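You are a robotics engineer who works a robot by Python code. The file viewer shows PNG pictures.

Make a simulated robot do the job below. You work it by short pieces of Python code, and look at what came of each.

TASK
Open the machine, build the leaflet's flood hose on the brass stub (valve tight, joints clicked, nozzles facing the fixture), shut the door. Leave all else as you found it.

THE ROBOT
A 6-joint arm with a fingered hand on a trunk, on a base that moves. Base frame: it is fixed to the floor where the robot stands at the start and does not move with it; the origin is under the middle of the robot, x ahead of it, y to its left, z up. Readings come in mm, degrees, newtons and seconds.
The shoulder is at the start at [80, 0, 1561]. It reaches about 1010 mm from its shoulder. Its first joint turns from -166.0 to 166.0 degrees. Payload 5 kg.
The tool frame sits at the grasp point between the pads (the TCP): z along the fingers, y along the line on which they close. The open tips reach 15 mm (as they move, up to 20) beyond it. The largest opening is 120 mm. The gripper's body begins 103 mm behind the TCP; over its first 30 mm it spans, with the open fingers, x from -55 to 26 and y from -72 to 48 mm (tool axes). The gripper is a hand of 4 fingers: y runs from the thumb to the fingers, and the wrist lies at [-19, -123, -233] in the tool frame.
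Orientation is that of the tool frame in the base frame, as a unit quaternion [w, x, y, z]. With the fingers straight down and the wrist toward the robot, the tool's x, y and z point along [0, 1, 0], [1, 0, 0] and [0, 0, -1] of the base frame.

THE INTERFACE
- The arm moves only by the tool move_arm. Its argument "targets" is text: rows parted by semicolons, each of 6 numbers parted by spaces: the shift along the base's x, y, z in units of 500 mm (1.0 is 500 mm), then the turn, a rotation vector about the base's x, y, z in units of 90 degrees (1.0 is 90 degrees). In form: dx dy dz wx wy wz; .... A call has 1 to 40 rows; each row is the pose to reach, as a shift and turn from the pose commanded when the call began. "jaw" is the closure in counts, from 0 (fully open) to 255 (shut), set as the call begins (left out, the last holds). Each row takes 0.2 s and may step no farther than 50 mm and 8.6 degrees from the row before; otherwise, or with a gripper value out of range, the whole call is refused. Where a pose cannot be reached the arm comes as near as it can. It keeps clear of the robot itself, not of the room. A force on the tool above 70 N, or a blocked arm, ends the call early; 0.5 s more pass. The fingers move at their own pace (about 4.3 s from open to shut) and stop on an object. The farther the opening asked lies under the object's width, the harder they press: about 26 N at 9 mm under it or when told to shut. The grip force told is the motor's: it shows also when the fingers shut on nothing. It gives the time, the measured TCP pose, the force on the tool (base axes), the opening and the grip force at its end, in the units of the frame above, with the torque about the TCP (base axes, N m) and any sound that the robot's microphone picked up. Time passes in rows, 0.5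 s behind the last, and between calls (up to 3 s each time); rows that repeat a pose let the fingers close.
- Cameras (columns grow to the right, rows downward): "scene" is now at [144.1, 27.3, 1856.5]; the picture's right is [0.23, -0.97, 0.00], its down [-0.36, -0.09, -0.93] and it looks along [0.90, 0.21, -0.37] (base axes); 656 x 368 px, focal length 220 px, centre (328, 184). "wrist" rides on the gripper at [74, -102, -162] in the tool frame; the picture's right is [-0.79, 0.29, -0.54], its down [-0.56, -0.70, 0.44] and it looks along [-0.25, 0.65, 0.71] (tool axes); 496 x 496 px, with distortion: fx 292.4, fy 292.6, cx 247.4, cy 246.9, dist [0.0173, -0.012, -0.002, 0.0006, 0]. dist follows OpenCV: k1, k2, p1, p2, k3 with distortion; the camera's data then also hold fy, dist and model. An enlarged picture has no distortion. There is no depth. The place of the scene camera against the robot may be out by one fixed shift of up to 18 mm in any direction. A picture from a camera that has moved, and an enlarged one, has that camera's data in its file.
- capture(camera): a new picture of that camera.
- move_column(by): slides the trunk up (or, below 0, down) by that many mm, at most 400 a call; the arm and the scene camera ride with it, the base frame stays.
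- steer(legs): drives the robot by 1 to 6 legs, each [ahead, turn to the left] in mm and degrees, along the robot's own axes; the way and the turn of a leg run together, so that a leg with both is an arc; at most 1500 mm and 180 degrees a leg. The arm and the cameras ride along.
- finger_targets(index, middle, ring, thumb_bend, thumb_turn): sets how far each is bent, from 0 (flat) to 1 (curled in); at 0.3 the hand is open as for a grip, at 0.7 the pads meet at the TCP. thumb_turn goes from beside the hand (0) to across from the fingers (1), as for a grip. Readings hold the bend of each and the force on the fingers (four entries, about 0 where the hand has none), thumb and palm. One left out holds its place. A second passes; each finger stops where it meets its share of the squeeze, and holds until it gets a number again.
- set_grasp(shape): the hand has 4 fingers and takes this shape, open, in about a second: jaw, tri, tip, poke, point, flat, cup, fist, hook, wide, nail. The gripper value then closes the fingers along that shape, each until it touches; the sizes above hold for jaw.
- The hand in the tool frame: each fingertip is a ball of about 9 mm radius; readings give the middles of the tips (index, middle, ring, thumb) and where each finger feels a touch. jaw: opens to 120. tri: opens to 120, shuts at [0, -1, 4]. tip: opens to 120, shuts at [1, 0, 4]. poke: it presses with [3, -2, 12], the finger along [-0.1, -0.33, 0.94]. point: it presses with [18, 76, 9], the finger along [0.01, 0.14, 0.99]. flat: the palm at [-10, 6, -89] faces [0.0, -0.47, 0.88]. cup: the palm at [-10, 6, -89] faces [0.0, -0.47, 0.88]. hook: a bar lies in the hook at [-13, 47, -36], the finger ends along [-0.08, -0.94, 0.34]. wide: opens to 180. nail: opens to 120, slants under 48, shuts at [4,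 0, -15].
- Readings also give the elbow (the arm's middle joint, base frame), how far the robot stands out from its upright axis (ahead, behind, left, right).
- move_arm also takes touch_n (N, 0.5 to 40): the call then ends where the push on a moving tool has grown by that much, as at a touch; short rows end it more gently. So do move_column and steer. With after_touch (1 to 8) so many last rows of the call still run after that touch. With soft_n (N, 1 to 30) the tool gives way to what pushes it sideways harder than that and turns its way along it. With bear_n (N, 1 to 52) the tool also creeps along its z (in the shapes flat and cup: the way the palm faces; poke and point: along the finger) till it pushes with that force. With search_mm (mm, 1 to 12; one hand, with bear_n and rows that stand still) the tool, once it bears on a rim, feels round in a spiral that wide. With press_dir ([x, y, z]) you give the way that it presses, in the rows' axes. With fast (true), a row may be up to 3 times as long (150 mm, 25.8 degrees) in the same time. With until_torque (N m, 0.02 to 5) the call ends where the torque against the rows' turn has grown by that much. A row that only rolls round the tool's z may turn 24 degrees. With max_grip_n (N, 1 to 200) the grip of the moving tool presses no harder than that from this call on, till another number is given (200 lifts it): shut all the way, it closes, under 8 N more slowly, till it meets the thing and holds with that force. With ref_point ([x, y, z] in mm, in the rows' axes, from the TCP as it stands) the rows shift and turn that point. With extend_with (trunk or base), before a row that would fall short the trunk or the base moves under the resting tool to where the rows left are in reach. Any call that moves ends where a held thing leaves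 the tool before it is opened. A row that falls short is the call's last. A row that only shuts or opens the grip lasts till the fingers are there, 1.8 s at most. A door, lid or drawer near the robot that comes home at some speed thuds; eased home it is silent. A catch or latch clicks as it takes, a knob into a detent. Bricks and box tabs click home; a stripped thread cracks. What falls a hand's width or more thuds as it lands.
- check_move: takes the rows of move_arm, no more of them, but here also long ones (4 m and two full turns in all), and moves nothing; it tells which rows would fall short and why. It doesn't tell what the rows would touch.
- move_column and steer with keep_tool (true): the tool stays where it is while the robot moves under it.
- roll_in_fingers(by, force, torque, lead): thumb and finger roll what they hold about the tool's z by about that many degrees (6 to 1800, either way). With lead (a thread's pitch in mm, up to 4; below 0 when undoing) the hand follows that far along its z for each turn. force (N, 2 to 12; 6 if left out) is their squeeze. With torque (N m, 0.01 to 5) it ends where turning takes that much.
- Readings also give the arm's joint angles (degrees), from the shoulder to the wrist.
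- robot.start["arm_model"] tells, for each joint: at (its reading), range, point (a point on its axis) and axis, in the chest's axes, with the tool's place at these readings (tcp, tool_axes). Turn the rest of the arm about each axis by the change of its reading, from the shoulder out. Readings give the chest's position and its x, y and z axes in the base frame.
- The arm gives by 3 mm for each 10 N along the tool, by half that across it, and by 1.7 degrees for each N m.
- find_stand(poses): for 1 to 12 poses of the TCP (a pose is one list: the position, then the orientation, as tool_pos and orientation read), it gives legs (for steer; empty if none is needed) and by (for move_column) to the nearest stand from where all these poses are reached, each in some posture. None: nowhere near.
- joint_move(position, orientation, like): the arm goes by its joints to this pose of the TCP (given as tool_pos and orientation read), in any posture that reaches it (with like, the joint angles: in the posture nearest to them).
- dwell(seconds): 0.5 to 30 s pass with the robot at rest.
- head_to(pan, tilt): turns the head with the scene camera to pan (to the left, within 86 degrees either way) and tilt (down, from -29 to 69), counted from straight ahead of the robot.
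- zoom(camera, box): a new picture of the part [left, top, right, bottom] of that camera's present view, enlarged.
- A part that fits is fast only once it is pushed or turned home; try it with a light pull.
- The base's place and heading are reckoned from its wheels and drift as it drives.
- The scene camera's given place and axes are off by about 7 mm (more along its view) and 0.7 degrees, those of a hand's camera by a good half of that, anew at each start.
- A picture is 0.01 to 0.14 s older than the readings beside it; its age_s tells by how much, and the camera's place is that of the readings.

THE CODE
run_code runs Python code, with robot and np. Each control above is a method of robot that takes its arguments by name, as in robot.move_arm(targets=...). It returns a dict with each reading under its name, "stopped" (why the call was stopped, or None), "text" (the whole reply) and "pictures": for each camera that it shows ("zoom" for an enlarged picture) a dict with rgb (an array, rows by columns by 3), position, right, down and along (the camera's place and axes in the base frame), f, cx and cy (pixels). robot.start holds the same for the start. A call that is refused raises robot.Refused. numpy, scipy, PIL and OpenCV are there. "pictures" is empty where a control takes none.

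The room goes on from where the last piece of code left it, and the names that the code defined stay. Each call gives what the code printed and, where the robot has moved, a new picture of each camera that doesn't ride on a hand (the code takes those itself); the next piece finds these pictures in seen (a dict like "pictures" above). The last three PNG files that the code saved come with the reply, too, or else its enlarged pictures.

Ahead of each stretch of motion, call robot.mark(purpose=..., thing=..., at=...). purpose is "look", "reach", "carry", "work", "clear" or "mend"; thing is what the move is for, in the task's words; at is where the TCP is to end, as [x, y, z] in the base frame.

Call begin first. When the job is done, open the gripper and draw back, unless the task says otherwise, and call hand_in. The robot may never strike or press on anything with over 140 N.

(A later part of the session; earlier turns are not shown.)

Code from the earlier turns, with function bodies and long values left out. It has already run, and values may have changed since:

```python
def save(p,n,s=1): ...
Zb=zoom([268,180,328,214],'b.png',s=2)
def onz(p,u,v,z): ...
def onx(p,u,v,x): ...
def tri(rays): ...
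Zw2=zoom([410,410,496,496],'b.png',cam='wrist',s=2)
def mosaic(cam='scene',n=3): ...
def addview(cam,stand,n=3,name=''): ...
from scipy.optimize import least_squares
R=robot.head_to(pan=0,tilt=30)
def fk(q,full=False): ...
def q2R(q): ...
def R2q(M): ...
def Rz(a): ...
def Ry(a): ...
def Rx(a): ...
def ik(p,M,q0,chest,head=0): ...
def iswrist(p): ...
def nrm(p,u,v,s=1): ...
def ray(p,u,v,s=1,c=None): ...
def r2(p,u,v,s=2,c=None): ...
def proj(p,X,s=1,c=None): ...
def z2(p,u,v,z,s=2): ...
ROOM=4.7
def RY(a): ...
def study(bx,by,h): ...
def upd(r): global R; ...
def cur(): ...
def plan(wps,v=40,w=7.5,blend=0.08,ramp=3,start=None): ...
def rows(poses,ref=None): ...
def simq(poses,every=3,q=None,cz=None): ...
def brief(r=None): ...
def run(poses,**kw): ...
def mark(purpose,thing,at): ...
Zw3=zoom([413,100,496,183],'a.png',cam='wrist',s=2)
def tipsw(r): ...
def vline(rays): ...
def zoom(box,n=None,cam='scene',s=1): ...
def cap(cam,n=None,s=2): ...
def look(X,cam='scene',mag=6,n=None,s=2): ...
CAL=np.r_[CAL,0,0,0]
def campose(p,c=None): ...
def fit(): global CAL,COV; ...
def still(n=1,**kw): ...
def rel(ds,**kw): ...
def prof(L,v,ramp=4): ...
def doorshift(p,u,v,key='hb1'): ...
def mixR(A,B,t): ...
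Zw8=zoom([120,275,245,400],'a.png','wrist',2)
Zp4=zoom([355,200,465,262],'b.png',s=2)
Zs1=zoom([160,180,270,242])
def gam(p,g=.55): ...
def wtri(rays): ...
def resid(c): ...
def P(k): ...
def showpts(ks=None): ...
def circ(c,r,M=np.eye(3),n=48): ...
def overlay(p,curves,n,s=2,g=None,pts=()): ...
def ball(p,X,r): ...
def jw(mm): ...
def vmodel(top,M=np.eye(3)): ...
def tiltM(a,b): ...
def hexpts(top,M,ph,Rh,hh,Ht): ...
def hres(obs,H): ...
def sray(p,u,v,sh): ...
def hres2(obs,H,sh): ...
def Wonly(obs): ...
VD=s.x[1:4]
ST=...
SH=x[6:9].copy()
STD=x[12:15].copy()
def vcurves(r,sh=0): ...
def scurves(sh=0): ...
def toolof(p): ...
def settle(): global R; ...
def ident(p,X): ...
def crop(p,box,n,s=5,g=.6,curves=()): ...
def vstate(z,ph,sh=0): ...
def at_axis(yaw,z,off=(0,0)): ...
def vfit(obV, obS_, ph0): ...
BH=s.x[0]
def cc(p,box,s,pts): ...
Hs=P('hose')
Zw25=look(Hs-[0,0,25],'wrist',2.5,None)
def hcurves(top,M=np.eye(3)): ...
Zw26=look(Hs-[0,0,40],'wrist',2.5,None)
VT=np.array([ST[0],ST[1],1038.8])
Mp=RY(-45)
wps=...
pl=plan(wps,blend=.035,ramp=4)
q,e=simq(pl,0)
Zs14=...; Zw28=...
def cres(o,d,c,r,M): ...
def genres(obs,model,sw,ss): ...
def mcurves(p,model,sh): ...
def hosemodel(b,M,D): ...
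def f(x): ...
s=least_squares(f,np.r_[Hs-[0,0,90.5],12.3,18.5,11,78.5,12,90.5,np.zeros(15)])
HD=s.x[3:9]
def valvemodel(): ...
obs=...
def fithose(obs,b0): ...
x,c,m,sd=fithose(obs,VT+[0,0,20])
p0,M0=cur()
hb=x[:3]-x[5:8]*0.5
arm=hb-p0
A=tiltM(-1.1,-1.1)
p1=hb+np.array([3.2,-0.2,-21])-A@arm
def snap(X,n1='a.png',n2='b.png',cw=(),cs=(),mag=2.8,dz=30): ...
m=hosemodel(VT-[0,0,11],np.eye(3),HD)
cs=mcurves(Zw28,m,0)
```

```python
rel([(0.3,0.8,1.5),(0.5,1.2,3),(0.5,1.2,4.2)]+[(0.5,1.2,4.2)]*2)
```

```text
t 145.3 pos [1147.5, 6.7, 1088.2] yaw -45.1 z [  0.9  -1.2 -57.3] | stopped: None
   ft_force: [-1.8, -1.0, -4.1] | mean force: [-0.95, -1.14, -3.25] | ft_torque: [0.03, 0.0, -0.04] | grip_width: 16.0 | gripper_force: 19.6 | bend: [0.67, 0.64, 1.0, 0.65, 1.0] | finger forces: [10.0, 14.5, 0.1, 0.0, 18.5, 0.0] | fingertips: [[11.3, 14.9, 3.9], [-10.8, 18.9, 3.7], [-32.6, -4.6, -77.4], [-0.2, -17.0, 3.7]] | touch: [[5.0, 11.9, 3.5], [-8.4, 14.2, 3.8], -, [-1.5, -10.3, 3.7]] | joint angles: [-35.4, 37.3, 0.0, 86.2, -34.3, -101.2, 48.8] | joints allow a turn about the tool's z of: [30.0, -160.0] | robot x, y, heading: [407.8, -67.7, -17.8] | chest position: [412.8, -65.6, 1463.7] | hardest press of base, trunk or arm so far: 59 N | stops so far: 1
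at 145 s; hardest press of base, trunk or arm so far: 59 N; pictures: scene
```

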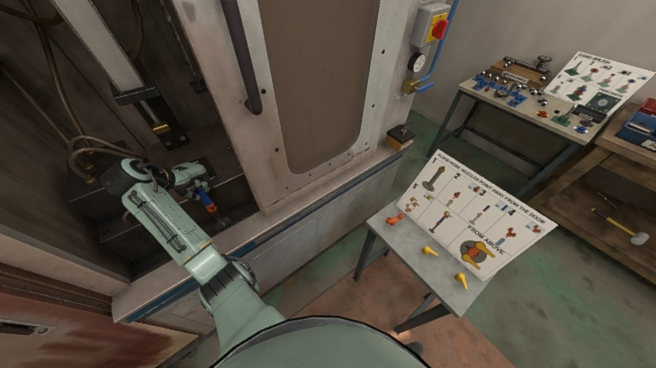

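```python
CAL_keep=CAL.copy()
Yn=P('Ynear');Yf=P('Yfar');YC=(Yn+Yf)/2;ya=np.degrees(np.arctan2(*(Yf-Yn)[1::-1]));print(Yn,Yf,YC,ya,np.linalg.norm(Yn-Yf))
PC=np.array([0,-0.8,3.0])
def Ymodel(b,M,D):
    z=M[:,2];y=M[:,1];m={'yb':(b,D[0],M)}
    for k,sg in (('n',-1),('f',1)):
        t=b+z*D[1]+y*sg*D[2];m['yt'+k]=(t,5.1,M);m['yo'+k]=t;m['ys'+k]=(t-z*12,11.9,M)
    return m
def f(x):
    m=Ymodel(x[:3],Rz(x[3]-90),x[4:7]);out=[(x[2:3]-853.2)/.5]
    for i,ob in enumerate([[(Zw8,'yon',[(287,131)]),(Zw8,'yof',[(686,240)]),(Zw8,'yb',[(264,318),(290,370),(350,393)]),(Zw8,'ysn',[(159,165),(200,238),(260,255)]),(Zw8,'ysf',[(567,265),(600,330),(650,348)])],
        [(Zw25,'yon',[(52,141)]),(Zw25,'yof',[(336,28)]),(Zw25,'yb',[(125,268),(90,258)])],
        [(Zw2,'yon',[(529,522)]),(Zw2,'yof',[(656,653)]),(Zw2,'yb',[(360,545),(372,590),(398,625)])],
        [(Zw3,'yon',[(567,448)]),(Zw3,'yof',[(654,305)]),(Zw3,'yb',[(700,530),(740,508),(765,475)])],
        [(Zp4,'yon',[(410,218)]),(Zp4,'yof',[(549,174)]),(Zp4,'yb',[(448,306),(422,296)])],
        [(Zb,'yon',[(213,263)]),(Zb,'yof',[(397,156)]),(Zb,'yb',[(330,388),(368,374),(298,376)])]]):
        sh=x[7+3*i:10+3*i];out+=[genres(ob,m,sh,sh-SH),sh/.8]
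    return np.concatenate(out)
s=least_squares(f,np.r_[YC-[0,0,55],ya,12.5,55,28,np.zeros(18)]);YB=s.x[:3];ya=s.x[3];YD=s.x[4:7];print(s.x[:7],s.cost)
m=Ymodel(YB,Rz(ya-90),YD)
overlay(Zw2,mcurves(Zw2,m,0)+[circ(m['yof']-[0,0,22],12.3),circ(m['yon']-[0,0,22],12.3)],'a.png')
MY=RY(ya)@Ry(20);YG=YB+[0,0,YD[1]-17.5]-MY@PC
HT=np.array([ST[0],ST[1],1118.8])
MYs=RY(ROOM-90)@Ry(20)
p0,M0=cur()
wps=[(p0+[0,0,60],M0),((1075,0,1140),RY(-45)@Ry(5)),((965,-15,1085),RY(-50)@Ry(10)),((870,-330,1030),RY(-75)@Ry(15)),(YG+[3,10,100],MY),(YG+[0,0,50],MY)]
pl=plan(wps,blend=.03,ramp=4);print(len(pl));q,e=simq(pl,3)
pl3=plan([(YG+[0,0,70],MY),((870,-330,1040),RY(-92)@Ry(20)),((975,15,1120),MYs),((1085,8,1178),MYs),(HT+[0,0,60],MYs)],start=(YG,MY),blend=.03,ramp=4);simq(pl3,3,q)
```

```text
[ 783.8 -591.3  908.7] [ 771.3 -645.4  908.8] [ 777.5 -618.4  908.8] -102.98615868628548 55.57051357205809
[ 777.7 -618.   852.9 -102.9   12.4   55.8   27.8] 16.050233069021466
26
0 [1147.1    6.7 1097.9] [ -35.3   37.7    0.    87.   -34.6 -102.3   48.1] 0.0 elb [ 756.   -6. 1166.] wr [1043.   85. 1328.]
3 [1091.     1.3 1139.9] [ -35.4   33.4    0.   104.2  -33.8 -111.5   44.1] 0.0 elb [ 733.  -13. 1146.] wr [ 979.   66. 1370.]
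6 [ 985.2  -15.8 1095. ] [ -37.2   16.1    0.   124.4  -34.1 -113.3   50.2] 0.0 elb [ 631.  -40. 1084.] wr [ 863.   41. 1322.]
9 [ 935.4 -113.3 1067.8] [ -26.     5.1    0.   133.5  -31.1 -109.    51.7] 0.0 elb [ 563.  -80. 1062.] wr [ 814.  -43. 1292.]
12 [ 902.1 -223.5 1048.6] [  -8.5   -0.6    0.   135.8  -24.8 -102.1   49.2] 0.0 elb [ 523.  -96. 1057.] wr [ 786. -139. 1270.]
15 [ 868.6 -333.7 1029.9] [ 10.1  -1.8   0.  132.8 -17.9 -94.7  45.4] 0.0 elb [ 512. -102. 1056.] wr [ 761. -234. 1250.]
18 [ 833.  -443.9 1015.3] [ 25.5   1.4   0.  125.6 -14.1 -88.7  44.2] 0.0 elb [ 524. -123. 1058.] wr [ 739. -326. 1232.]
21 [ 797.2 -554.1 1000.9] [ 37.1   7.8   0.  114.4 -12.6 -82.8  46. ] 0.0 elb [ 543. -167. 1066.] wr [ 720. -419. 1214.]
24 [ 777.3 -616.   953.4] [ 42.4  10.8   0.  101.7 -12.5 -73.   48.8] 0.0 elb [ 545. -189. 1072.] wr [ 709. -474. 1166.]
25 [ 776.5 -618.6  944. ] [ 42.6  10.7   0.  100.2 -12.5 -71.4  49. ] 0.0 elb [ 545. -189. 1071.] wr [ 709. -477. 1156.]
0 [ 776.5 -618.4  904. ] [ 42.6   9.6   0.   94.8 -13.1 -65.1  50.6] 0.0 elb [ 541. -182. 1069.] wr [ 709. -477. 1116.]
3 [ 789.1 -579.5  973.4] [ 39.    8.3   0.  108.6 -13.6 -77.6  49.6] 0.0 elb [ 542. -171. 1067.] wr [ 718. -440. 1186.]
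6 [ 824.6 -469.9 1003.2] [ 26.2   1.5   0.  122.3 -18.7 -86.4  54.9] 0.0 elb [ 524. -125. 1058.] wr [ 743. -336. 1216.]
9 [ 860.2 -360.2 1032. ] [  9.   -1.4   0.  131.3 -26.4 -95.9  62.2] 0.0 elb [ 514. -103. 1056.] wr [ 769. -232. 1244.]
12 [ 894.5 -249.4 1058.7] [ -11.2    0.7    0.   134.4  -36.6 -107.1   70.7] 0.0 elb [ 532.  -95. 1058.] wr [ 798. -126. 1271.]
15 [ 928.3 -138.3 1084.4] [ -29.6    6.4    0.   131.3  -45.6 -115.    78. ] 9.1 elb [ 571.  -73. 1064.] wr [ 823.  -20. 1289.]
16 [ 939.6 -101.3 1093. ] [ -34.6    8.     0.   129.1  -47.5 -115.    80.7] 20.1 elb [ 580.  -63. 1066.] wr [ 828.   12. 1289.]
17 [ 950.9  -64.3 1101.6] [ -39.2   10.1    0.   126.3  -49.1 -115.    83.2] 30.0 elb [ 591.  -50. 1070.] wr [ 835.   45. 1290.]
18 [ 962.7  -27.5 1110.5] [ -43.2   12.8    0.   123.   -50.5 -115.    85.5] 38.4 elb [ 604.  -35. 1076.] wr [ 844.   78. 1292.]
19 [ 982.     4.1 1123. ] [ -45.9   17.     0.   118.4  -51.5 -115.    86.7] 43.8 elb [ 626.  -17. 1086.] wr [ 861.  108. 1301.]
20 [1015.6   11.8 1141.4] [ -44.9   22.9    0.   112.9  -51.4 -115.    85.6] 41.7 elb [ 661.   -2. 1104.] wr [ 897.  119. 1321.]
21 [1050.9   10.1 1159.4] [ -43.1   28.7    0.   107.3  -50.7 -115.    84.4] 36.3 elb [ 696.    8. 1126.] wr [ 935.  120. 1344.]
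22 [1087.9    7.6 1173.3] [ -41.2   34.7    0.   100.5  -49.4 -115.    84.2] 26.8 elb [ 731.   14. 1152.] wr [ 976.  120. 1365.]
23 [1117.2    5.3 1177.6] [ -39.8   39.1    0.    94.4  -47.9 -115.    84.9] 15.1 elb [ 755.   17. 1173.] wr [1008.  119. 1379.]
24 [1136.9    3.7 1178.5] [ -38.9   42.     0.    90.2  -46.8 -115.    85.7] 5.6 elb [ 770.   18. 1187.] wr [1029.  118. 1387.]
25 [1146.8    2.9 1178.8] [ -38.5   43.4    0.    88.   -46.2 -115.    86.1] 0.5 elb [ 777.   18. 1195.] wr [1039.  117. 1391.]
at 145 s; hardest press of base, trunk or arm so far: 59 N; pictures: a.png
```

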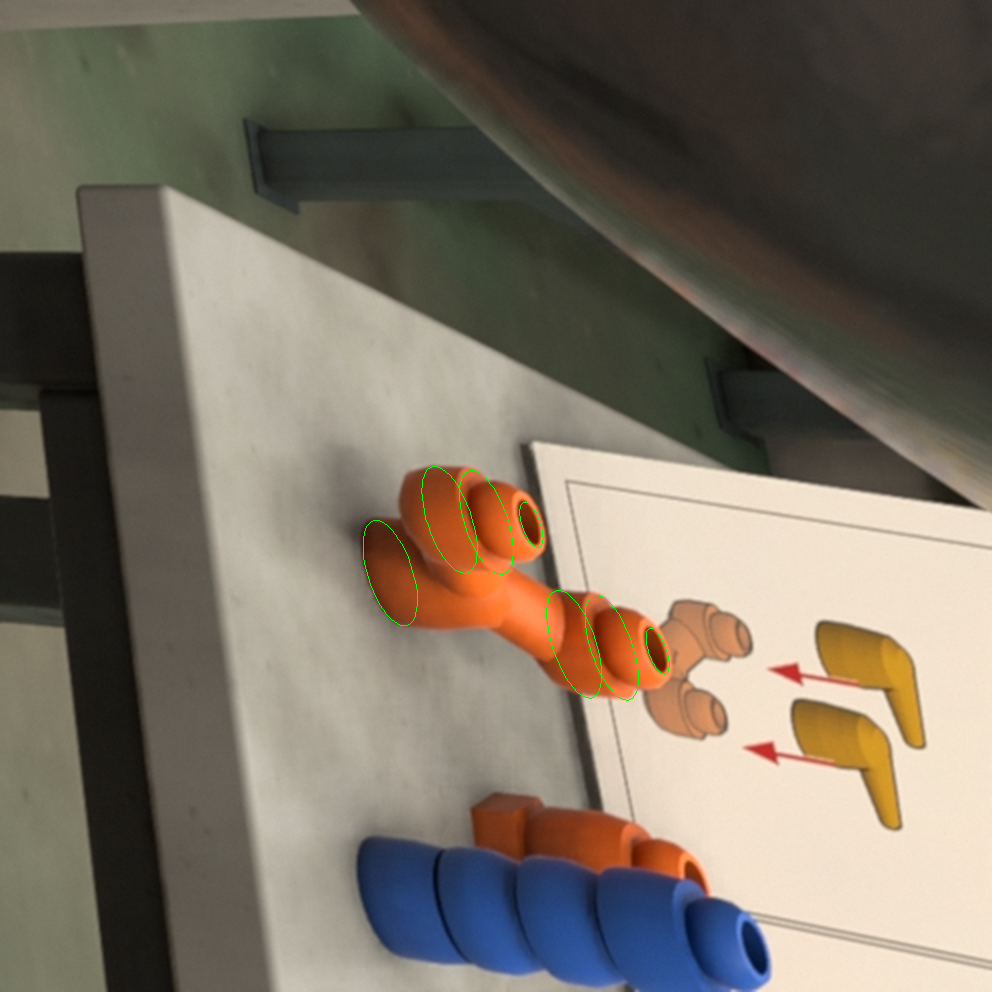

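```python
TY=12
MY=RY(ya)@Ry(TY);YG=YB+[0,0,YD[1]-17]-MY@PC;MYs=RY(ROOM-90)@Ry(TY)
for dz in (70,90):
    cz=1467+dz
    wps=[((1075,0,1088+dz-5),RY(-48)),((965,-15,1110),RY(-55)@Ry(4)),((870,-330,1040),RY(-80)@Ry(8)),(YG+[3,10,100],MY),(YG+[0,0,45],MY)]
    pl=plan(wps,blend=.03,ramp=4,start=(p0+[0,0,dz],M0));q,e=simq(pl,0,cz=cz);print(dz,q,e)
    pl3=plan([(YG+[0,0,70],MY),((880,-330,1030),RY(-85)@Ry(TY)),((985,5,1085),RY(-70)@Ry(TY)),((1090,8,1172),RY(-80)@Ry(TY)),(HT+[0,0,58],MYs)],start=(YG,MY),blend=.03,ramp=4);simq(pl3,3,q,cz=cz)
```

```text
70 [ 39.8  12.3   0.   87.4 -19.9 -66.3  51.9] 2.6780363524825063e-11
0 [ 776.9 -618.5  904.5] [ 39.8  12.3   0.   81.5 -20.9 -60.8  54.2] 0.0 elb [ 555. -195. 1144.] wr [ 739. -484. 1128.]
3 [ 790.7 -579.9  972.6] [ 36.3   9.2   0.   97.1 -19.7 -72.9  50.6] 0.0 elb [ 549. -174. 1138.] wr [ 747. -447. 1196.]
6 [ 829.5 -471.4  998. ] [ 24.3   1.6   0.  110.8 -22.  -80.3  53.2] 0.0 elb [ 526. -124. 1128.] wr [ 770. -344. 1222.]
9 [ 868.3 -362.6 1022.5] [  8.8  -2.3   0.  119.5 -26.2 -87.9  58.5] 0.0 elb [ 508. -100. 1126.] wr [ 795. -243. 1246.]
12 [ 904.4 -252.2 1042.8] [ -9.2  -2.2   0.  123.  -32.  -96.4  66.2] 0.0 elb [ 511.  -94. 1126.] wr [ 820. -141. 1267.]
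15 [ 939.3 -140.9 1061. ] [ -26.3    2.4    0.   121.2  -37.2 -104.6   73.2] 0.0 elb [ 544.  -82. 1129.] wr [ 845.  -37. 1285.]
18 [ 975.   -30.1 1080.1] [ -39.9   10.6    0.   114.3  -40.6 -110.1   78.2] 0.0 elb [ 594.  -48. 1141.] wr [ 872.   65. 1304.]
21 [1056.3    7.  1143.6] [ -40.8   27.3    0.   100.2  -43.4 -115.    80.3] 1.8 elb [ 692.   -4. 1190.] wr [ 962.  111. 1366.]
22 [1089.5    6.9 1164.5] [ -39.7   33.3    0.    93.1  -43.8 -115.    82.4] 4.2 elb [ 726.    5. 1215.] wr [1001.  116. 1385.]
24 [1137.     3.8 1175.7] [ -38.    41.2    0.    80.6  -43.  -113.8   87.7] 0.0 elb [ 768.   13. 1253.] wr [1058.  120. 1400.]
25 [1146.8    2.9 1176.8] [ -37.7   42.8    0.    77.7  -42.8 -113.2   89.1] 0.0 elb [ 776.   14. 1262.] wr [1070.  120. 1401.]
90 [ 39.8  12.2   0.   84.1 -20.4 -63.2  53.2] 4.231733993146886e-11
0 [ 776.9 -618.5  904.5] [ 39.8  12.5   0.   77.9 -21.6 -57.6  55.7] 0.0 elb [ 556. -197. 1165.] wr [ 739. -484. 1128.]
3 [ 790.7 -579.9  972.6] [ 36.3   8.8   0.   94.3 -20.  -69.8  51.8] 0.0 elb [ 548. -171. 1158.] wr [ 747. -447. 1196.]
6 [ 829.5 -471.4  998. ] [ 24.3   0.9   0.  108.1 -22.3 -77.2  54.5] 0.0 elb [ 522. -121. 1148.] wr [ 770. -344. 1222.]
9 [ 868.3 -362.6 1022.5] [  8.8  -3.3   0.  117.  -26.3 -84.8  60. ] 0.0 elb [ 502.  -97. 1145.] wr [ 795. -243. 1246.]
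12 [ 904.4 -252.2 1042.8] [ -9.2  -3.4   0.  120.6 -31.8 -93.4  68.1] 0.0 elb [ 503.  -93. 1145.] wr [ 820. -141. 1267.]
15 [ 939.3 -140.9 1061. ] [ -26.3    1.2    0.   119.   -36.7 -101.8   75.3] 0.0 elb [ 535.  -83. 1148.] wr [ 845.  -37. 1285.]
18 [ 975.   -30.1 1080.1] [ -39.9    9.3    0.   112.3  -39.9 -107.6   80.5] 0.0 elb [ 585.  -51. 1159.] wr [ 872.   65. 1304.]
21 [1056.3    7.  1143.6] [ -40.8   26.1    0.    98.7  -42.6 -113.3   82.3] 0.0 elb [ 685.   -7. 1205.] wr [ 963.  111. 1367.]
24 [1137.     3.8 1175.7] [ -38.    40.     0.    79.3  -42.3 -112.    89.6] 0.0 elb [ 762.   10. 1267.] wr [1058.  120. 1400.]
25 [1146.8    2.9 1176.8] [ -37.7   41.6    0.    76.4  -42.1 -111.4   90.9] 0.0 elb [ 770.   12. 1275.] wr [1070.  120. 1401.]
at 145 s; hardest press of base, trunk or arm so far: 59 N; pictures: none, as the robot has not moved
```

```python
mark('clear','blue hose',(1147,6,1183))
rel([(-0.5,-0.5,-1.5)]*5,jaw=jw(48))
r=upd(robot.move_column(by=95));brief()
m=hosemodel(VT-[0,0,11],np.eye(3),HD);cs=mcurves(Zw28,m,0)
Zw30,Zs16=snap(VT,n1='c.png',cw=cs,cs=cs,dz=40)
mark('reach','Y piece',YG)
r=upd(robot.set_grasp(shape='tip'))
wps=[((1075,0,1168),RY(-48)),((965,-15,1110),RY(-55)@Ry(4)),((870,-330,1040),RY(-80)@Ry(8)),(YG+[3,10,100],MY),(YG+[0,0,45],MY)]
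pl=plan(wps,blend=.03,ramp=4);q,e=simq(pl,0);print(q,e)
if e<2:
    run(pl,jaw=jw(102))
    Zw31=look(YG,'wrist',2,None);m=Ymodel(YB,Rz(ya-90),YD)
    overlay(Zw31,mcurves(Zw31,m,0)+[ball(Zw31,x,8.5) for x in tipsw(R)[[0,3]]],'a.png')
```

```text
t 147.5 pos [1146.5, 6.7, 1088.8] yaw -45.1 z [  0.9  -1.2 -57.3] | stopped: None
   ft_force: [0.0, -0.2, -0.5] | mean force: [0.5, 0.05, 0.17] | ft_torque: [0.02, 0.02, -0.02] | grip_width: 47.5 | gripper_force: 0.0 | bend: [0.54, 0.54, 0.95, 0.54, 1.0] | finger forces: [0.0, 0.0, 0.0, 0.0, 0.0, 0.0] | fingertips: [[11.3, 33.5, 5.1], [-10.7, 32.6, 4.3], [-32.0, -8.0, -66.1], [-0.4, -33.9, 4.1]] | joint angles: [-35.5, 37.1, 0.0, 86.4, -34.4, -101.2, 48.9] | joints allow a turn about the tool's z of: [40.0, -160.0] | robot x, y, heading: [407.8, -67.7, -17.8] | chest position: [412.5, -65.5, 1463.8] | hardest press of base, trunk or arm so far: 59 N | stops so far: 1
t 149.2 pos [1147.4, 8.0, 1182.5] yaw -45.1 z [  0.9  -1.2 -57.3] | stopped: None
   ft_force: [-0.3, 1.0, -0.2] | ft_torque: [-0.01, 0.02, 0.0] | grip_width: 47.5 | gripper_force: 0.1 | bend: [0.54, 0.54, 0.95, 0.54, 1.0] | finger forces: [0.0, 0.1, 0.0, 0.1, 0.0, 0.0] | fingertips: [[11.3, 33.5, 5.1], [-10.7, 32.6, 4.3], [-32.0, -8.0, -66.1], [-0.4, -33.9, 4.1]] | joint angles: [-35.5, 37.1, 0.0, 86.3, -34.3, -101.1, 48.9] | robot x, y, heading: [407.8, -67.7, -17.8] | chest position: [412.0, -66.4, 1558.8] | hardest press of base, trunk or arm so far: 59 N | stops so far: 1
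[ 39.6  12.2   0.   83.2 -20.7 -62.4  53.7] 4.576846095336759e-11
t 155.7 pos [777.1, -619.1, 938.8] yaw -102.8 z [ 11.8  -2.6 -56. ] | stopped: None
   ft_force: [-0.1, 0.0, 0.5] | ft_torque: [-0.03, 0.01, -0.02] | grip_width: 104.2 | gripper_force: 0.0 | bend: [0.35, 0.93, 0.95, 0.35, 0.98] | finger forces: [0.0, 0.0, 0.1, 0.1, 0.1, 0.0] | fingertips: [[0.2, 60.1, 4.4], [-11.0, -5.4, -55.1], [-32.4, -7.8, -64.8], [-1.0, -61.0, 3.0]] | joint angles: [39.6, 12.5, 0.0, 82.9, -20.4, -62.1, 53.4] | joints allow a turn about the tool's z of: [100.0, -140.0] | robot x, y, heading: [407.8, -67.7, -17.8] | chest position: [411.6, -66.9, 1558.8] | hardest press of base, trunk or arm so far: 59 N | stops so far: 1
at 156 s; hardest press of base, trunk or arm so far: 59 N; pictures: scene, c.png, b.png, a.png
```

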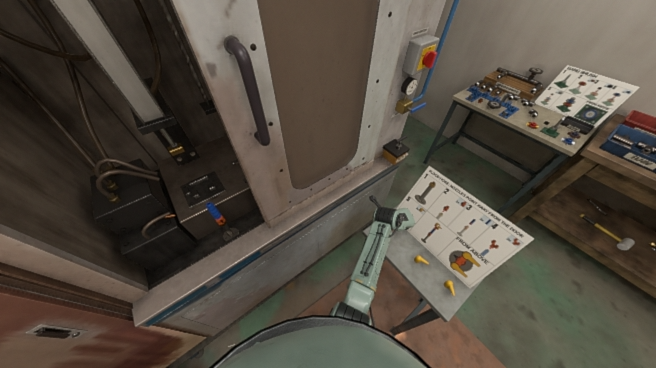

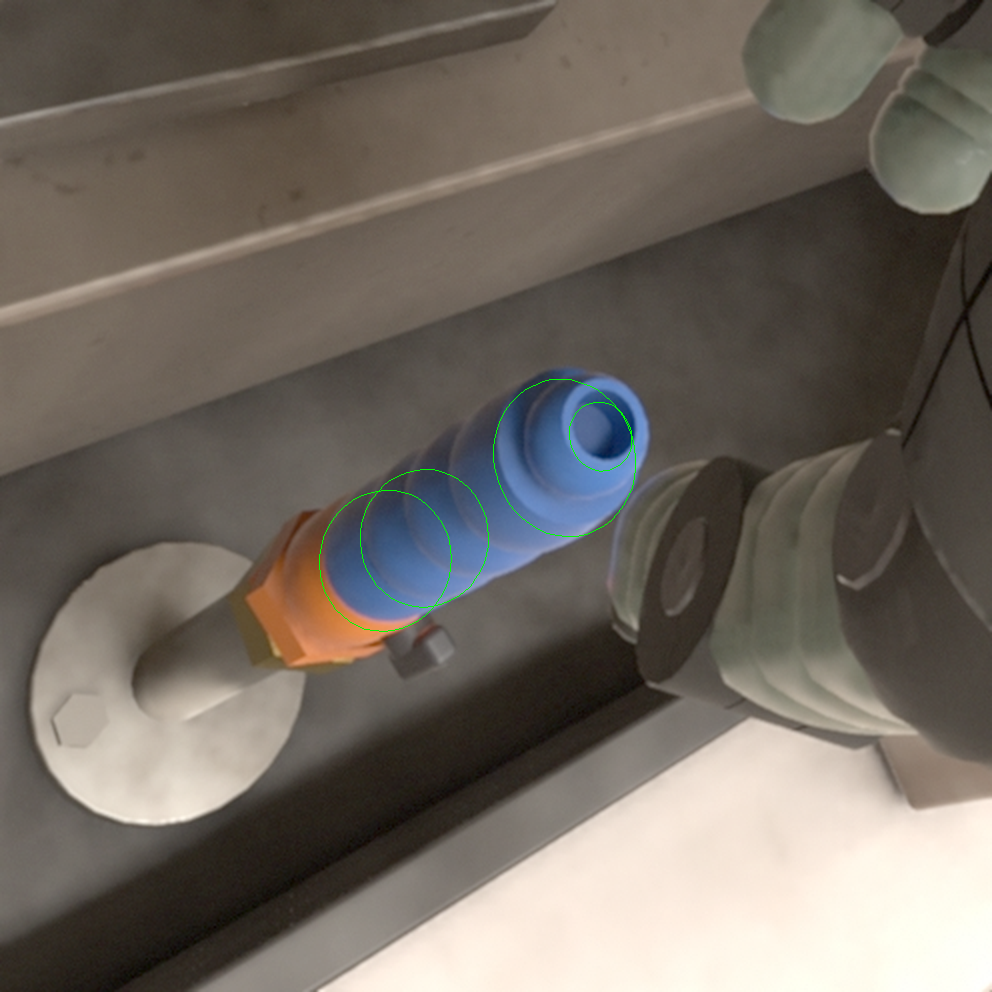

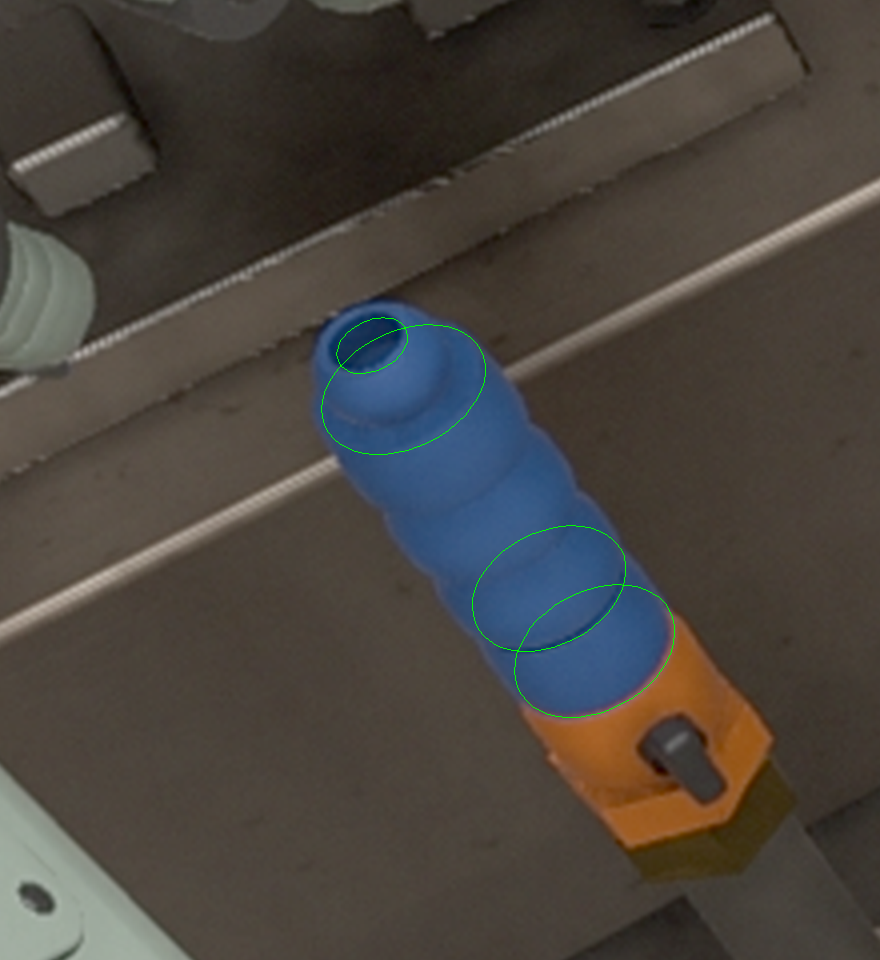

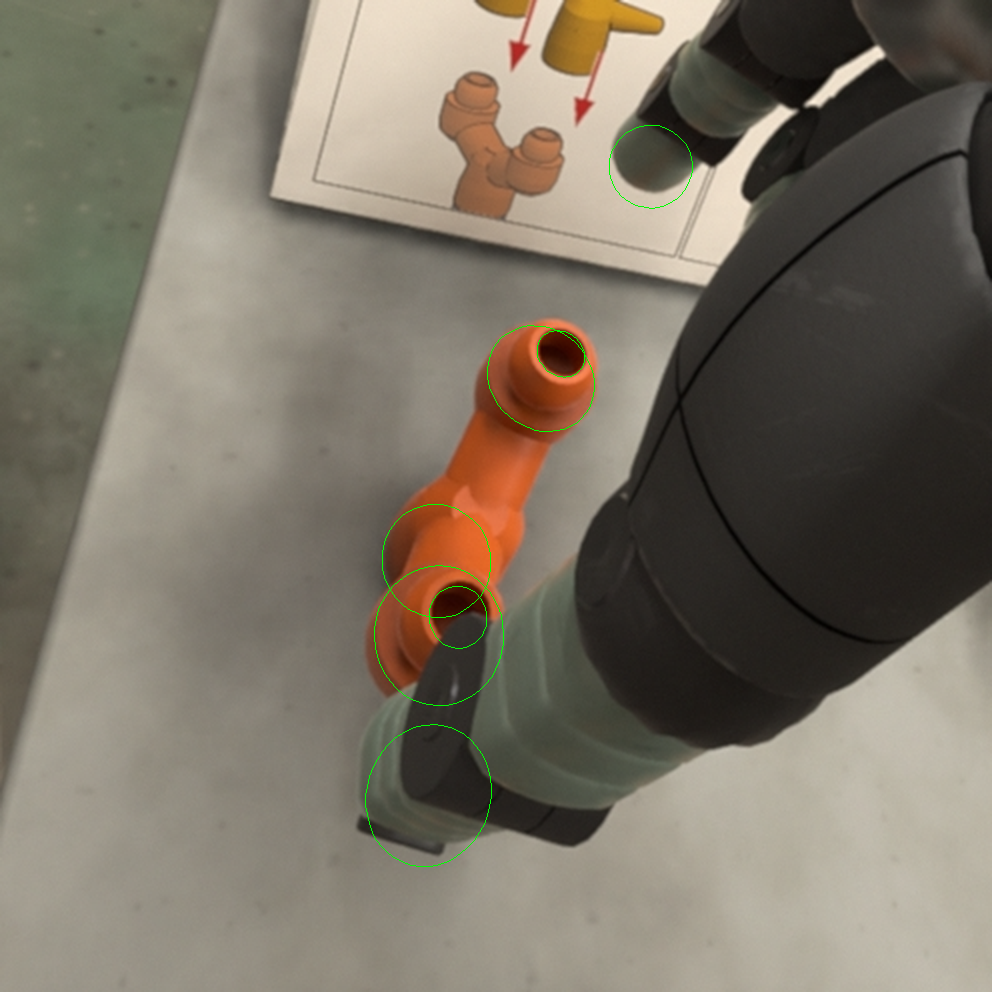

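```python
PC=np.array([0,0.2,2.5])
YG=YB+[0,0,YD[1]-17]-MY@PC
run(plan([(YG,MY)],v=13),jaw=jw(98))
Zw32=look(YG,'wrist',2,None)
still(1,jaw=255,max_grip_n=12)
Zw33=look(YG,'wrist',2,None)
overlay(Zw32,mcurves(Zw32,m,0),'a.png');overlay(Zw33,mcurves(Zw33,m,0),'b.png')
```

```text
t 157.4 pos [777.9, -618.2, 896.0] yaw -102.8 z [ 11.7  -2.7 -56. ] | stopped: None
   ft_force: [1.0, -0.3, -0.6] | ft_torque: [0.01, 0.01, -0.02] | grip_width: 99.5 | gripper_force: 0.1 | bend: [0.37, 0.93, 0.95, 0.37, 0.98] | finger forces: [0.0, 0.0, 0.0, 0.1, 0.1, 0.0] | fingertips: [[0.1, 57.8, 5.3], [-12.4, -3.6, -55.5], [-32.4, -7.8, -64.8], [0.0, -59.2, 4.6]] | joint angles: [39.6, 12.8, 0.0, 75.0, -22.2, -55.1, 56.7] | joints allow a turn about the tool's z of: [80.0, -120.0] | robot x, y, heading: [407.8, -67.7, -17.8] | chest position: [411.6, -66.8, 1558.8] | hardest press of base, trunk or arm so far: 59 N | stops so far: 1
t 159.3 pos [777.9, -618.0, 895.9] yaw -102.8 z [ 11.7  -2.7 -56. ] | stopped: None
   ft_force: [0.1, 0.2, -0.2] | mean force: [-0.12, 0.21, -0.17] | ft_torque: [0.01, 0.02, 0.03] | grip_width: 76.1 | gripper_force: 12.4 | bend: [0.44, 0.97, 0.99, 0.46, 1.0] | finger forces: [10.8, 0.0, 0.1, 0.0, 10.8, 0.0] | fingertips: [[0.6, 48.1, 5.1], [-12.4, -3.9, -62.8], [-33.0, -7.3, -72.4], [0.7, -46.7, 3.8]] | touch: [[0.1, 42.1, 5.4], -, -, [-0.1, -38.8, 4.1]] | joint angles: [39.6, 12.8, 0.0, 75.0, -22.2, -55.1, 56.8] | joints allow a turn about the tool's z of: [80.0, -120.0] | robot x, y, heading: [407.8, -67.7, -17.8] | chest position: [411.7, -66.7, 1558.8] | hardest press of base, trunk or arm so far: 59 N | stops so far: 1
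at 159 s; hardest press of base, trunk or arm so far: 59 N; pictures: scene, a.png, b.png
```

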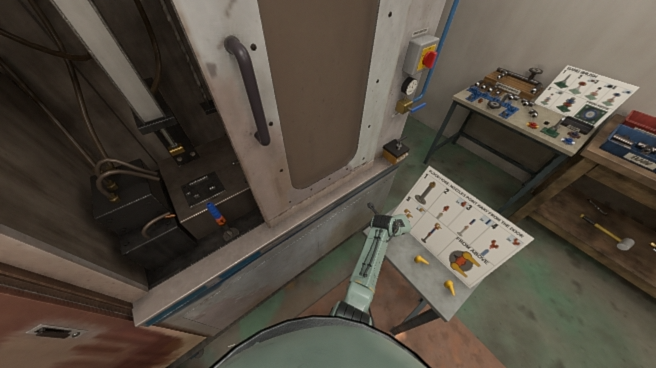

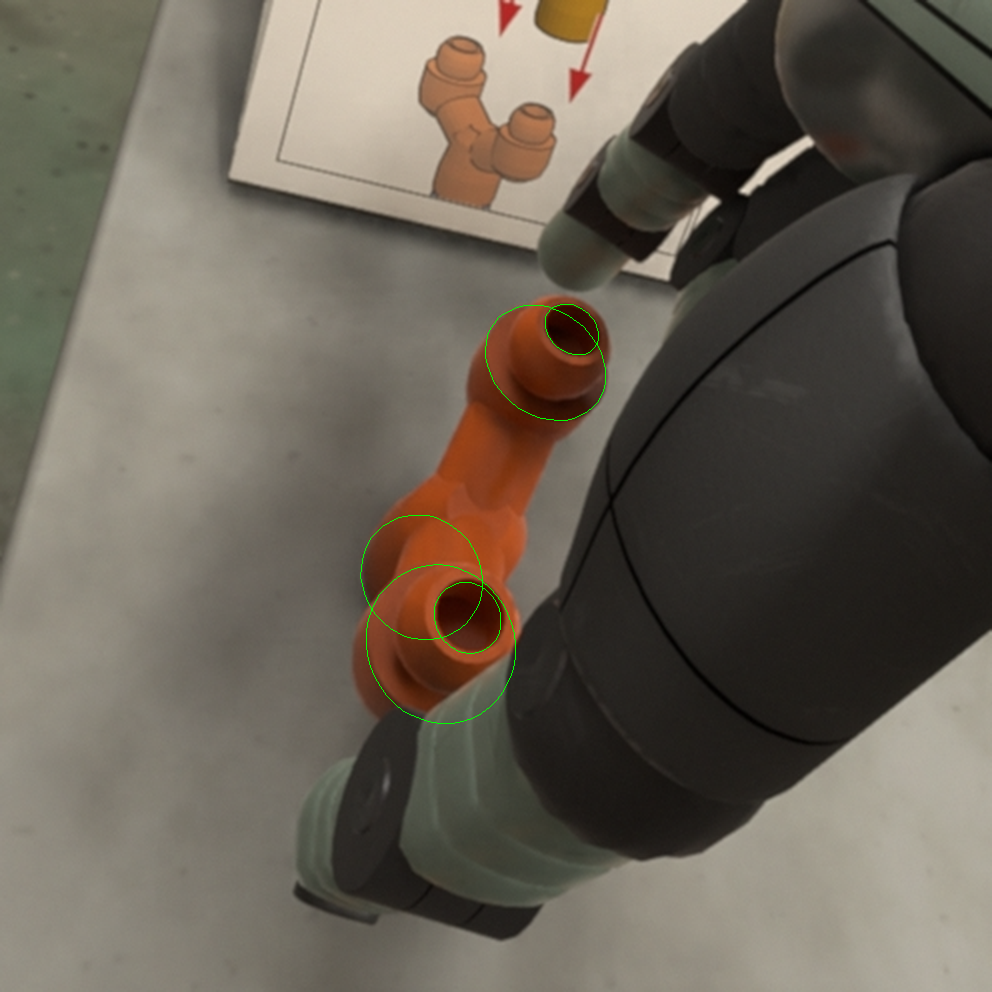

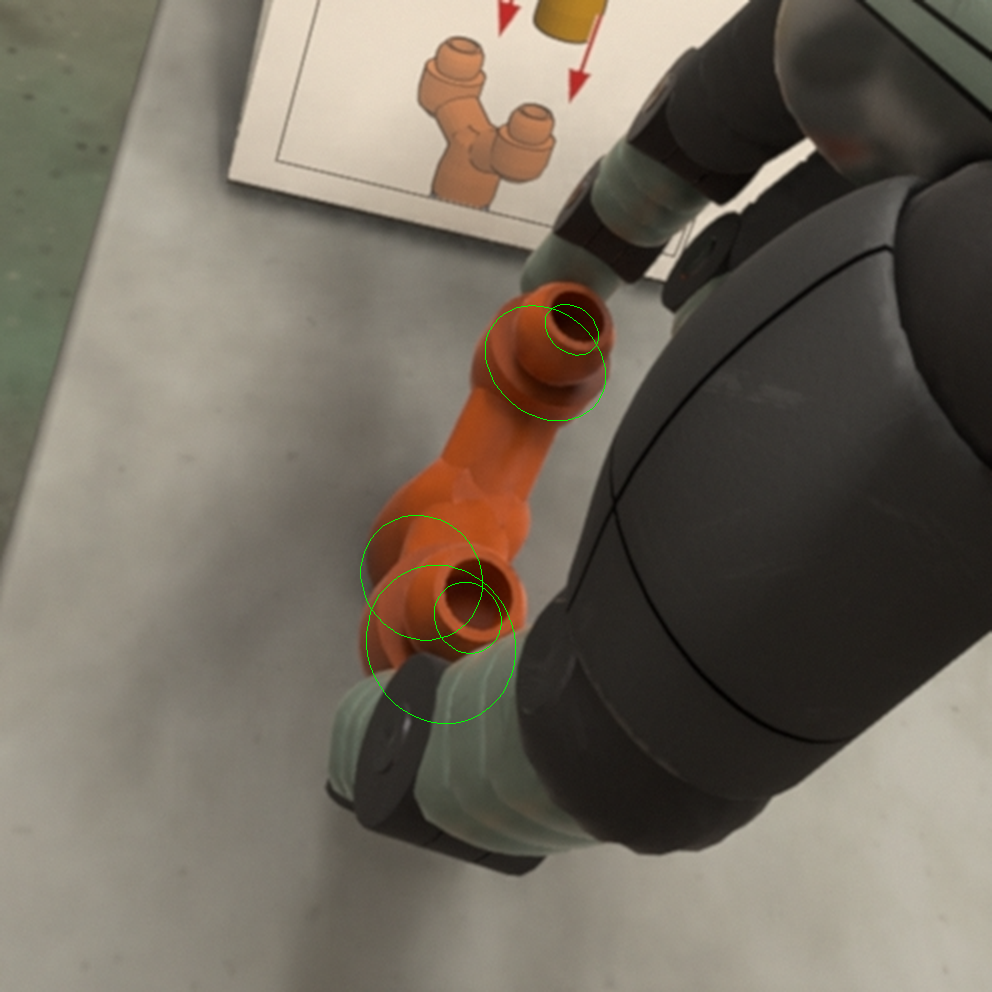

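```python
p0,M0=cur()
tg=HT+[0,0,20+38.8]-MYs@np.array([0,3,2.0])
wps=[(p0+[0,0,70],M0),((880,-330,1030),RY(-85)@Ry(TY)),((985,10,1088),RY(-70)@Ry(TY)),((1085,10,1176),RY(-80)@Ry(TY)),(tg,MYs)]
pl=plan(wps,blend=.03,ramp=4);q,e=simq(pl,0);print(len(pl),q,e,[p for p,_ in pl[-6:]])
if e<2:
    mark('carry','Y piece',tg-[0,0,31])
    run(pl)
    Zw34=look(HT+[0,0,45],'wrist',2.4,None);Zs17=look(HT+[0,0,10],'scene',6,None)
    m={**Ymodel(HT+[0,0,20],Rz(ROOM-180),YD),**hosemodel(HT-[0,0,HD[5]],np.eye(3),HD)}
    overlay(Zw34,mcurves(Zw34,m,0),'a.png',g=.6);crop(Zs17,[436,128,876,608],'b.png',4,curves=[])
```

```text
26 [ -38.    41.7    0.    75.7  -42.  -111.1   91.6] 2.1633997227413354e-11 [array([1024.6,    9.7, 1122.9]), array([1054.7,    9.9, 1148.6]), array([1088.1,    9.2, 1169.4]), array([1116.7,    7.8, 1176.7]), array([1136.3,    6.5, 1178.8]), array([1146.1,    5.9, 1179.6])]
t 165.0 pos [1145.6, 5.5, 1178.8] yaw -85.5 z [ 11.4   0.9 -56.2] | stopped: None
   ft_force: [0.1, -0.4, 0.0] | ft_torque: [0.01, 0.0, 0.01] | grip_width: 74.3 | gripper_force: 12.3 | bend: [0.44, 1.0, 1.0, 0.46, 1.0] | finger forces: [11.4, 0.1, 0.1, 0.0, 11.4, 0.1] | fingertips: [[0.2, 47.2, 5.8], [-12.2, -1.5, -68.1], [-32.5, -4.9, -78.3], [-0.7, -46.4, 3.5]] | touch: [[-1.7, 41.1, 4.1], -, -, [-1.5, -39.0, 4.0]] | joint angles: [-38.1, 41.9, 0.0, 75.4, -42.0, -111.5, 91.5] | joints allow a turn about the tool's z of: [10.0, -210.0] | robot x, y, heading: [407.8, -67.7, -17.8] | chest position: [412.1, -66.3, 1558.8] | hardest press of base, trunk or arm so far: 59 N | stops so far: 1
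at 165 s; hardest press of base, trunk or arm so far: 59 N; pictures: scene, a.png, b.png
```

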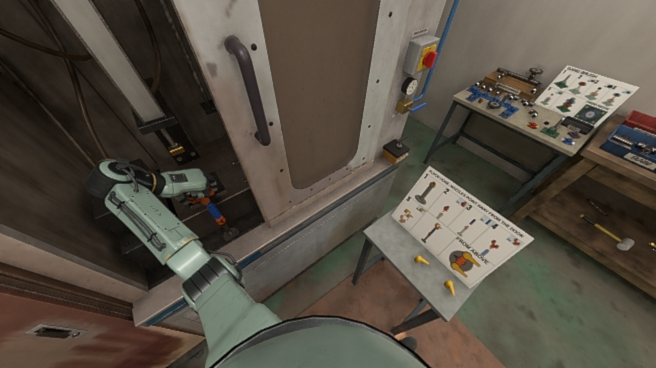

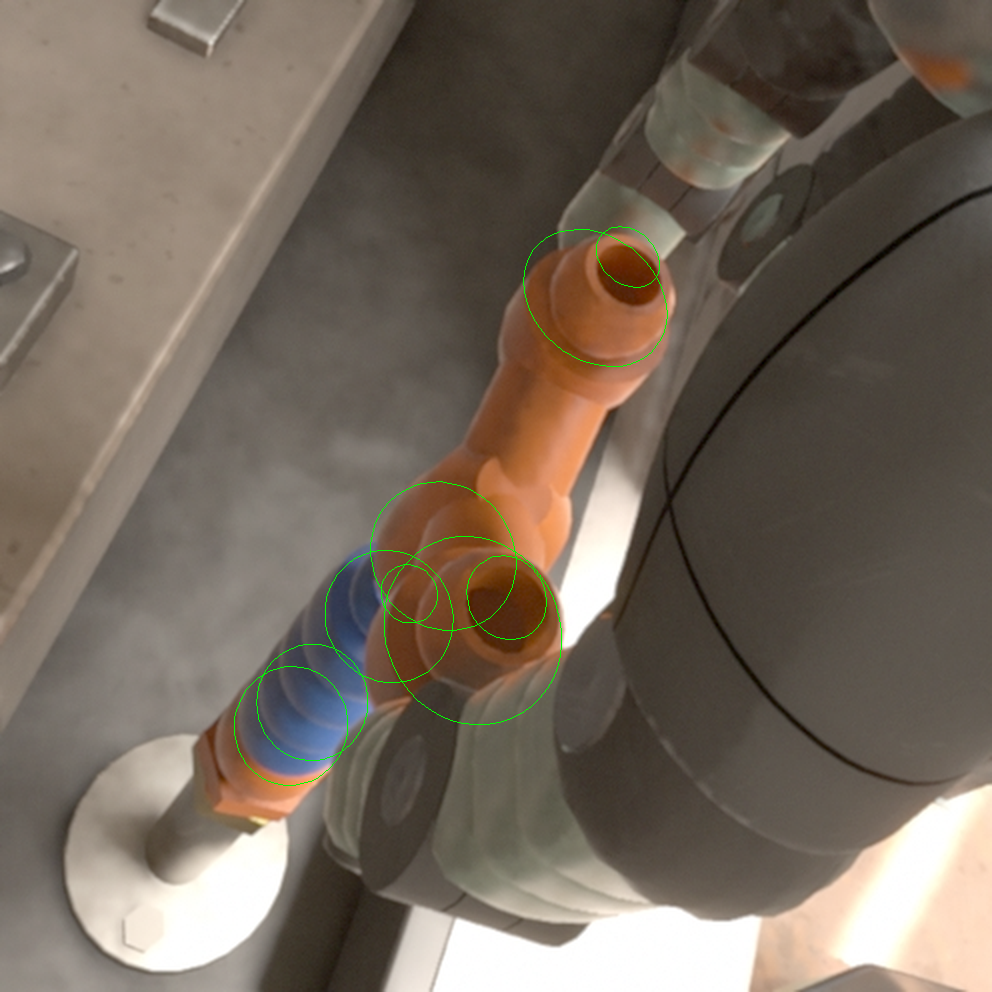

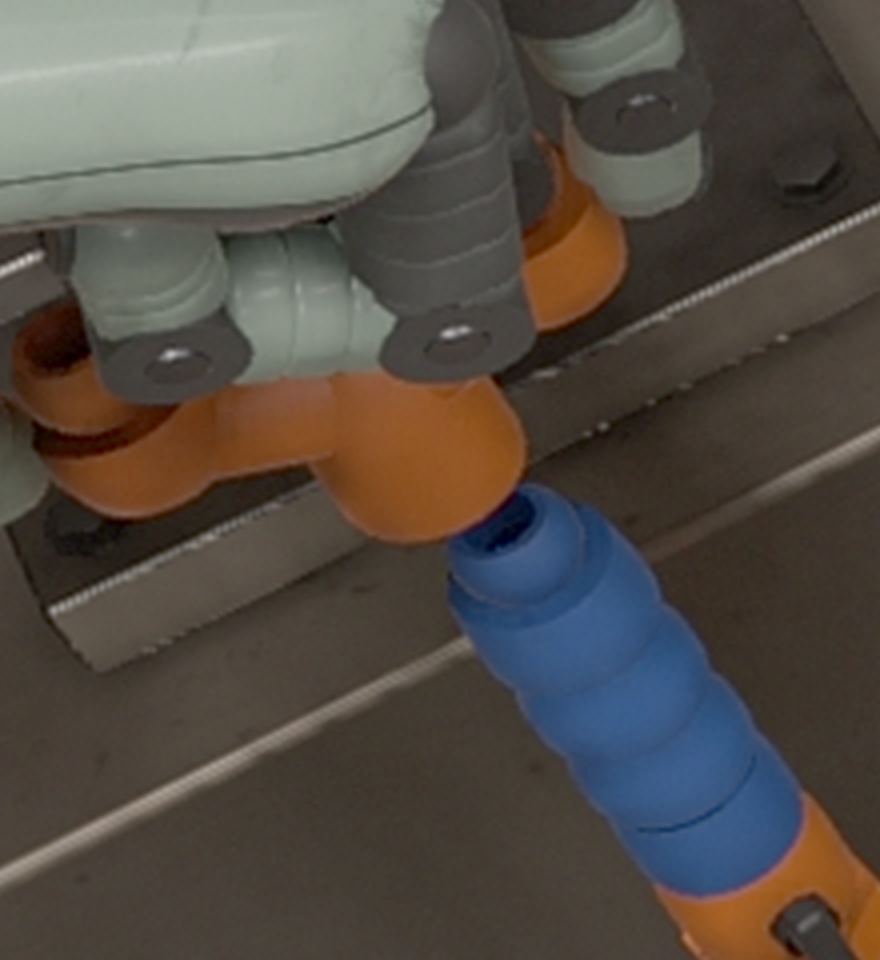

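```python
def cp(pts,box=(436,128),s=4): return [(box[0]+u*2/s,box[1]+v*2/s) for u,v in pts]
obs=[(Zs17,'yb',cp([(410,543),(460,533),(505,500),(526,455),(360,528)])),(Zs17,'ysn',cp([(45,455),(85,456),(130,442),(170,412)])),(Zs17,'ytn',cp([(22,350),(50,372),(85,355)])),(Zs17,'ysf',cp([(540,255),(575,220),(585,195)])),
(Zs17,'ho',cp([(498,524)])),(Zs17,'hs',cp([(480,625),(520,627),(580,595),(612,540)])),(Zs17,'hg',cp([(660,832),(710,812),(750,770)])),(Zs17,'hb',cp([(700,896),(760,880),(800,830)])),
(Zw34,'yon',[(509,610)]),(Zw34,'yof',[(630,275)]),(Zw34,'ysf',[(523,300),(560,365),(620,382)]),(Zw34,'yb',[(372,550),(385,512),(380,590)]),(Zw34,'hs',[(325,605),(340,565),(340,648)]),(Zw34,'hb',[(238,715),(260,765),(295,777)])]
def mk(x): return {**Ymodel(x[:3],tiltM(*x[3:5])@Rz(x[5]-180),YD),**hosemodel(HT-[0,0,HD[5]],np.eye(3),HD)}
s=least_squares(lambda x:np.r_[genres(obs,mk(x),x[6:9],x[9:12]),x[6:9]/1.2,x[9:12]/.8],np.r_[HT+[0,0,20],0,0,ROOM,np.zeros(6)],loss='soft_l1');x=s.x
print(x,s.cost,'delta',HT-x[:3],'in tool',ident(Zw34,x[:3]-x[6:9]))
m=mk(x)
overlay(Zw34,mcurves(Zw34,m,x[6:9]),'a.png',g=.6);crop(Zs17,[436,128,876,608],'b.png',4,curves=mcurves(Zs17,m,SH+x[9:12]))
# heading of the fixture's front edge
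a=z2(Zs17,*cp([(0,882)])[0],1021);b=z2(Zs17,*cp([(879,432)])[0],1021);print('edge',np.degrees(np.arctan2(*(a-b)[1::-1]))-90)
a=z2(Zs1,88,349,1021);b=z2(Zs1,830,2,1021);print('edge',np.degrees(np.arctan2(*(a-b)[1::-1]))-90)
```

```text
[1145.     5.6 1137.2    0.1   -0.     4.3   -0.5    2.     1.     0.2   -0.4   -0.2] 19.372920961927672 delta [  1.8  -2.7 -18.4] in tool [-8.8  1.5 41.9]
edge 5.605024782861051
edge 4.694730383123996
at 165 s; hardest press of base, trunk or arm so far: 59 N; pictures: a.png, b.png
```

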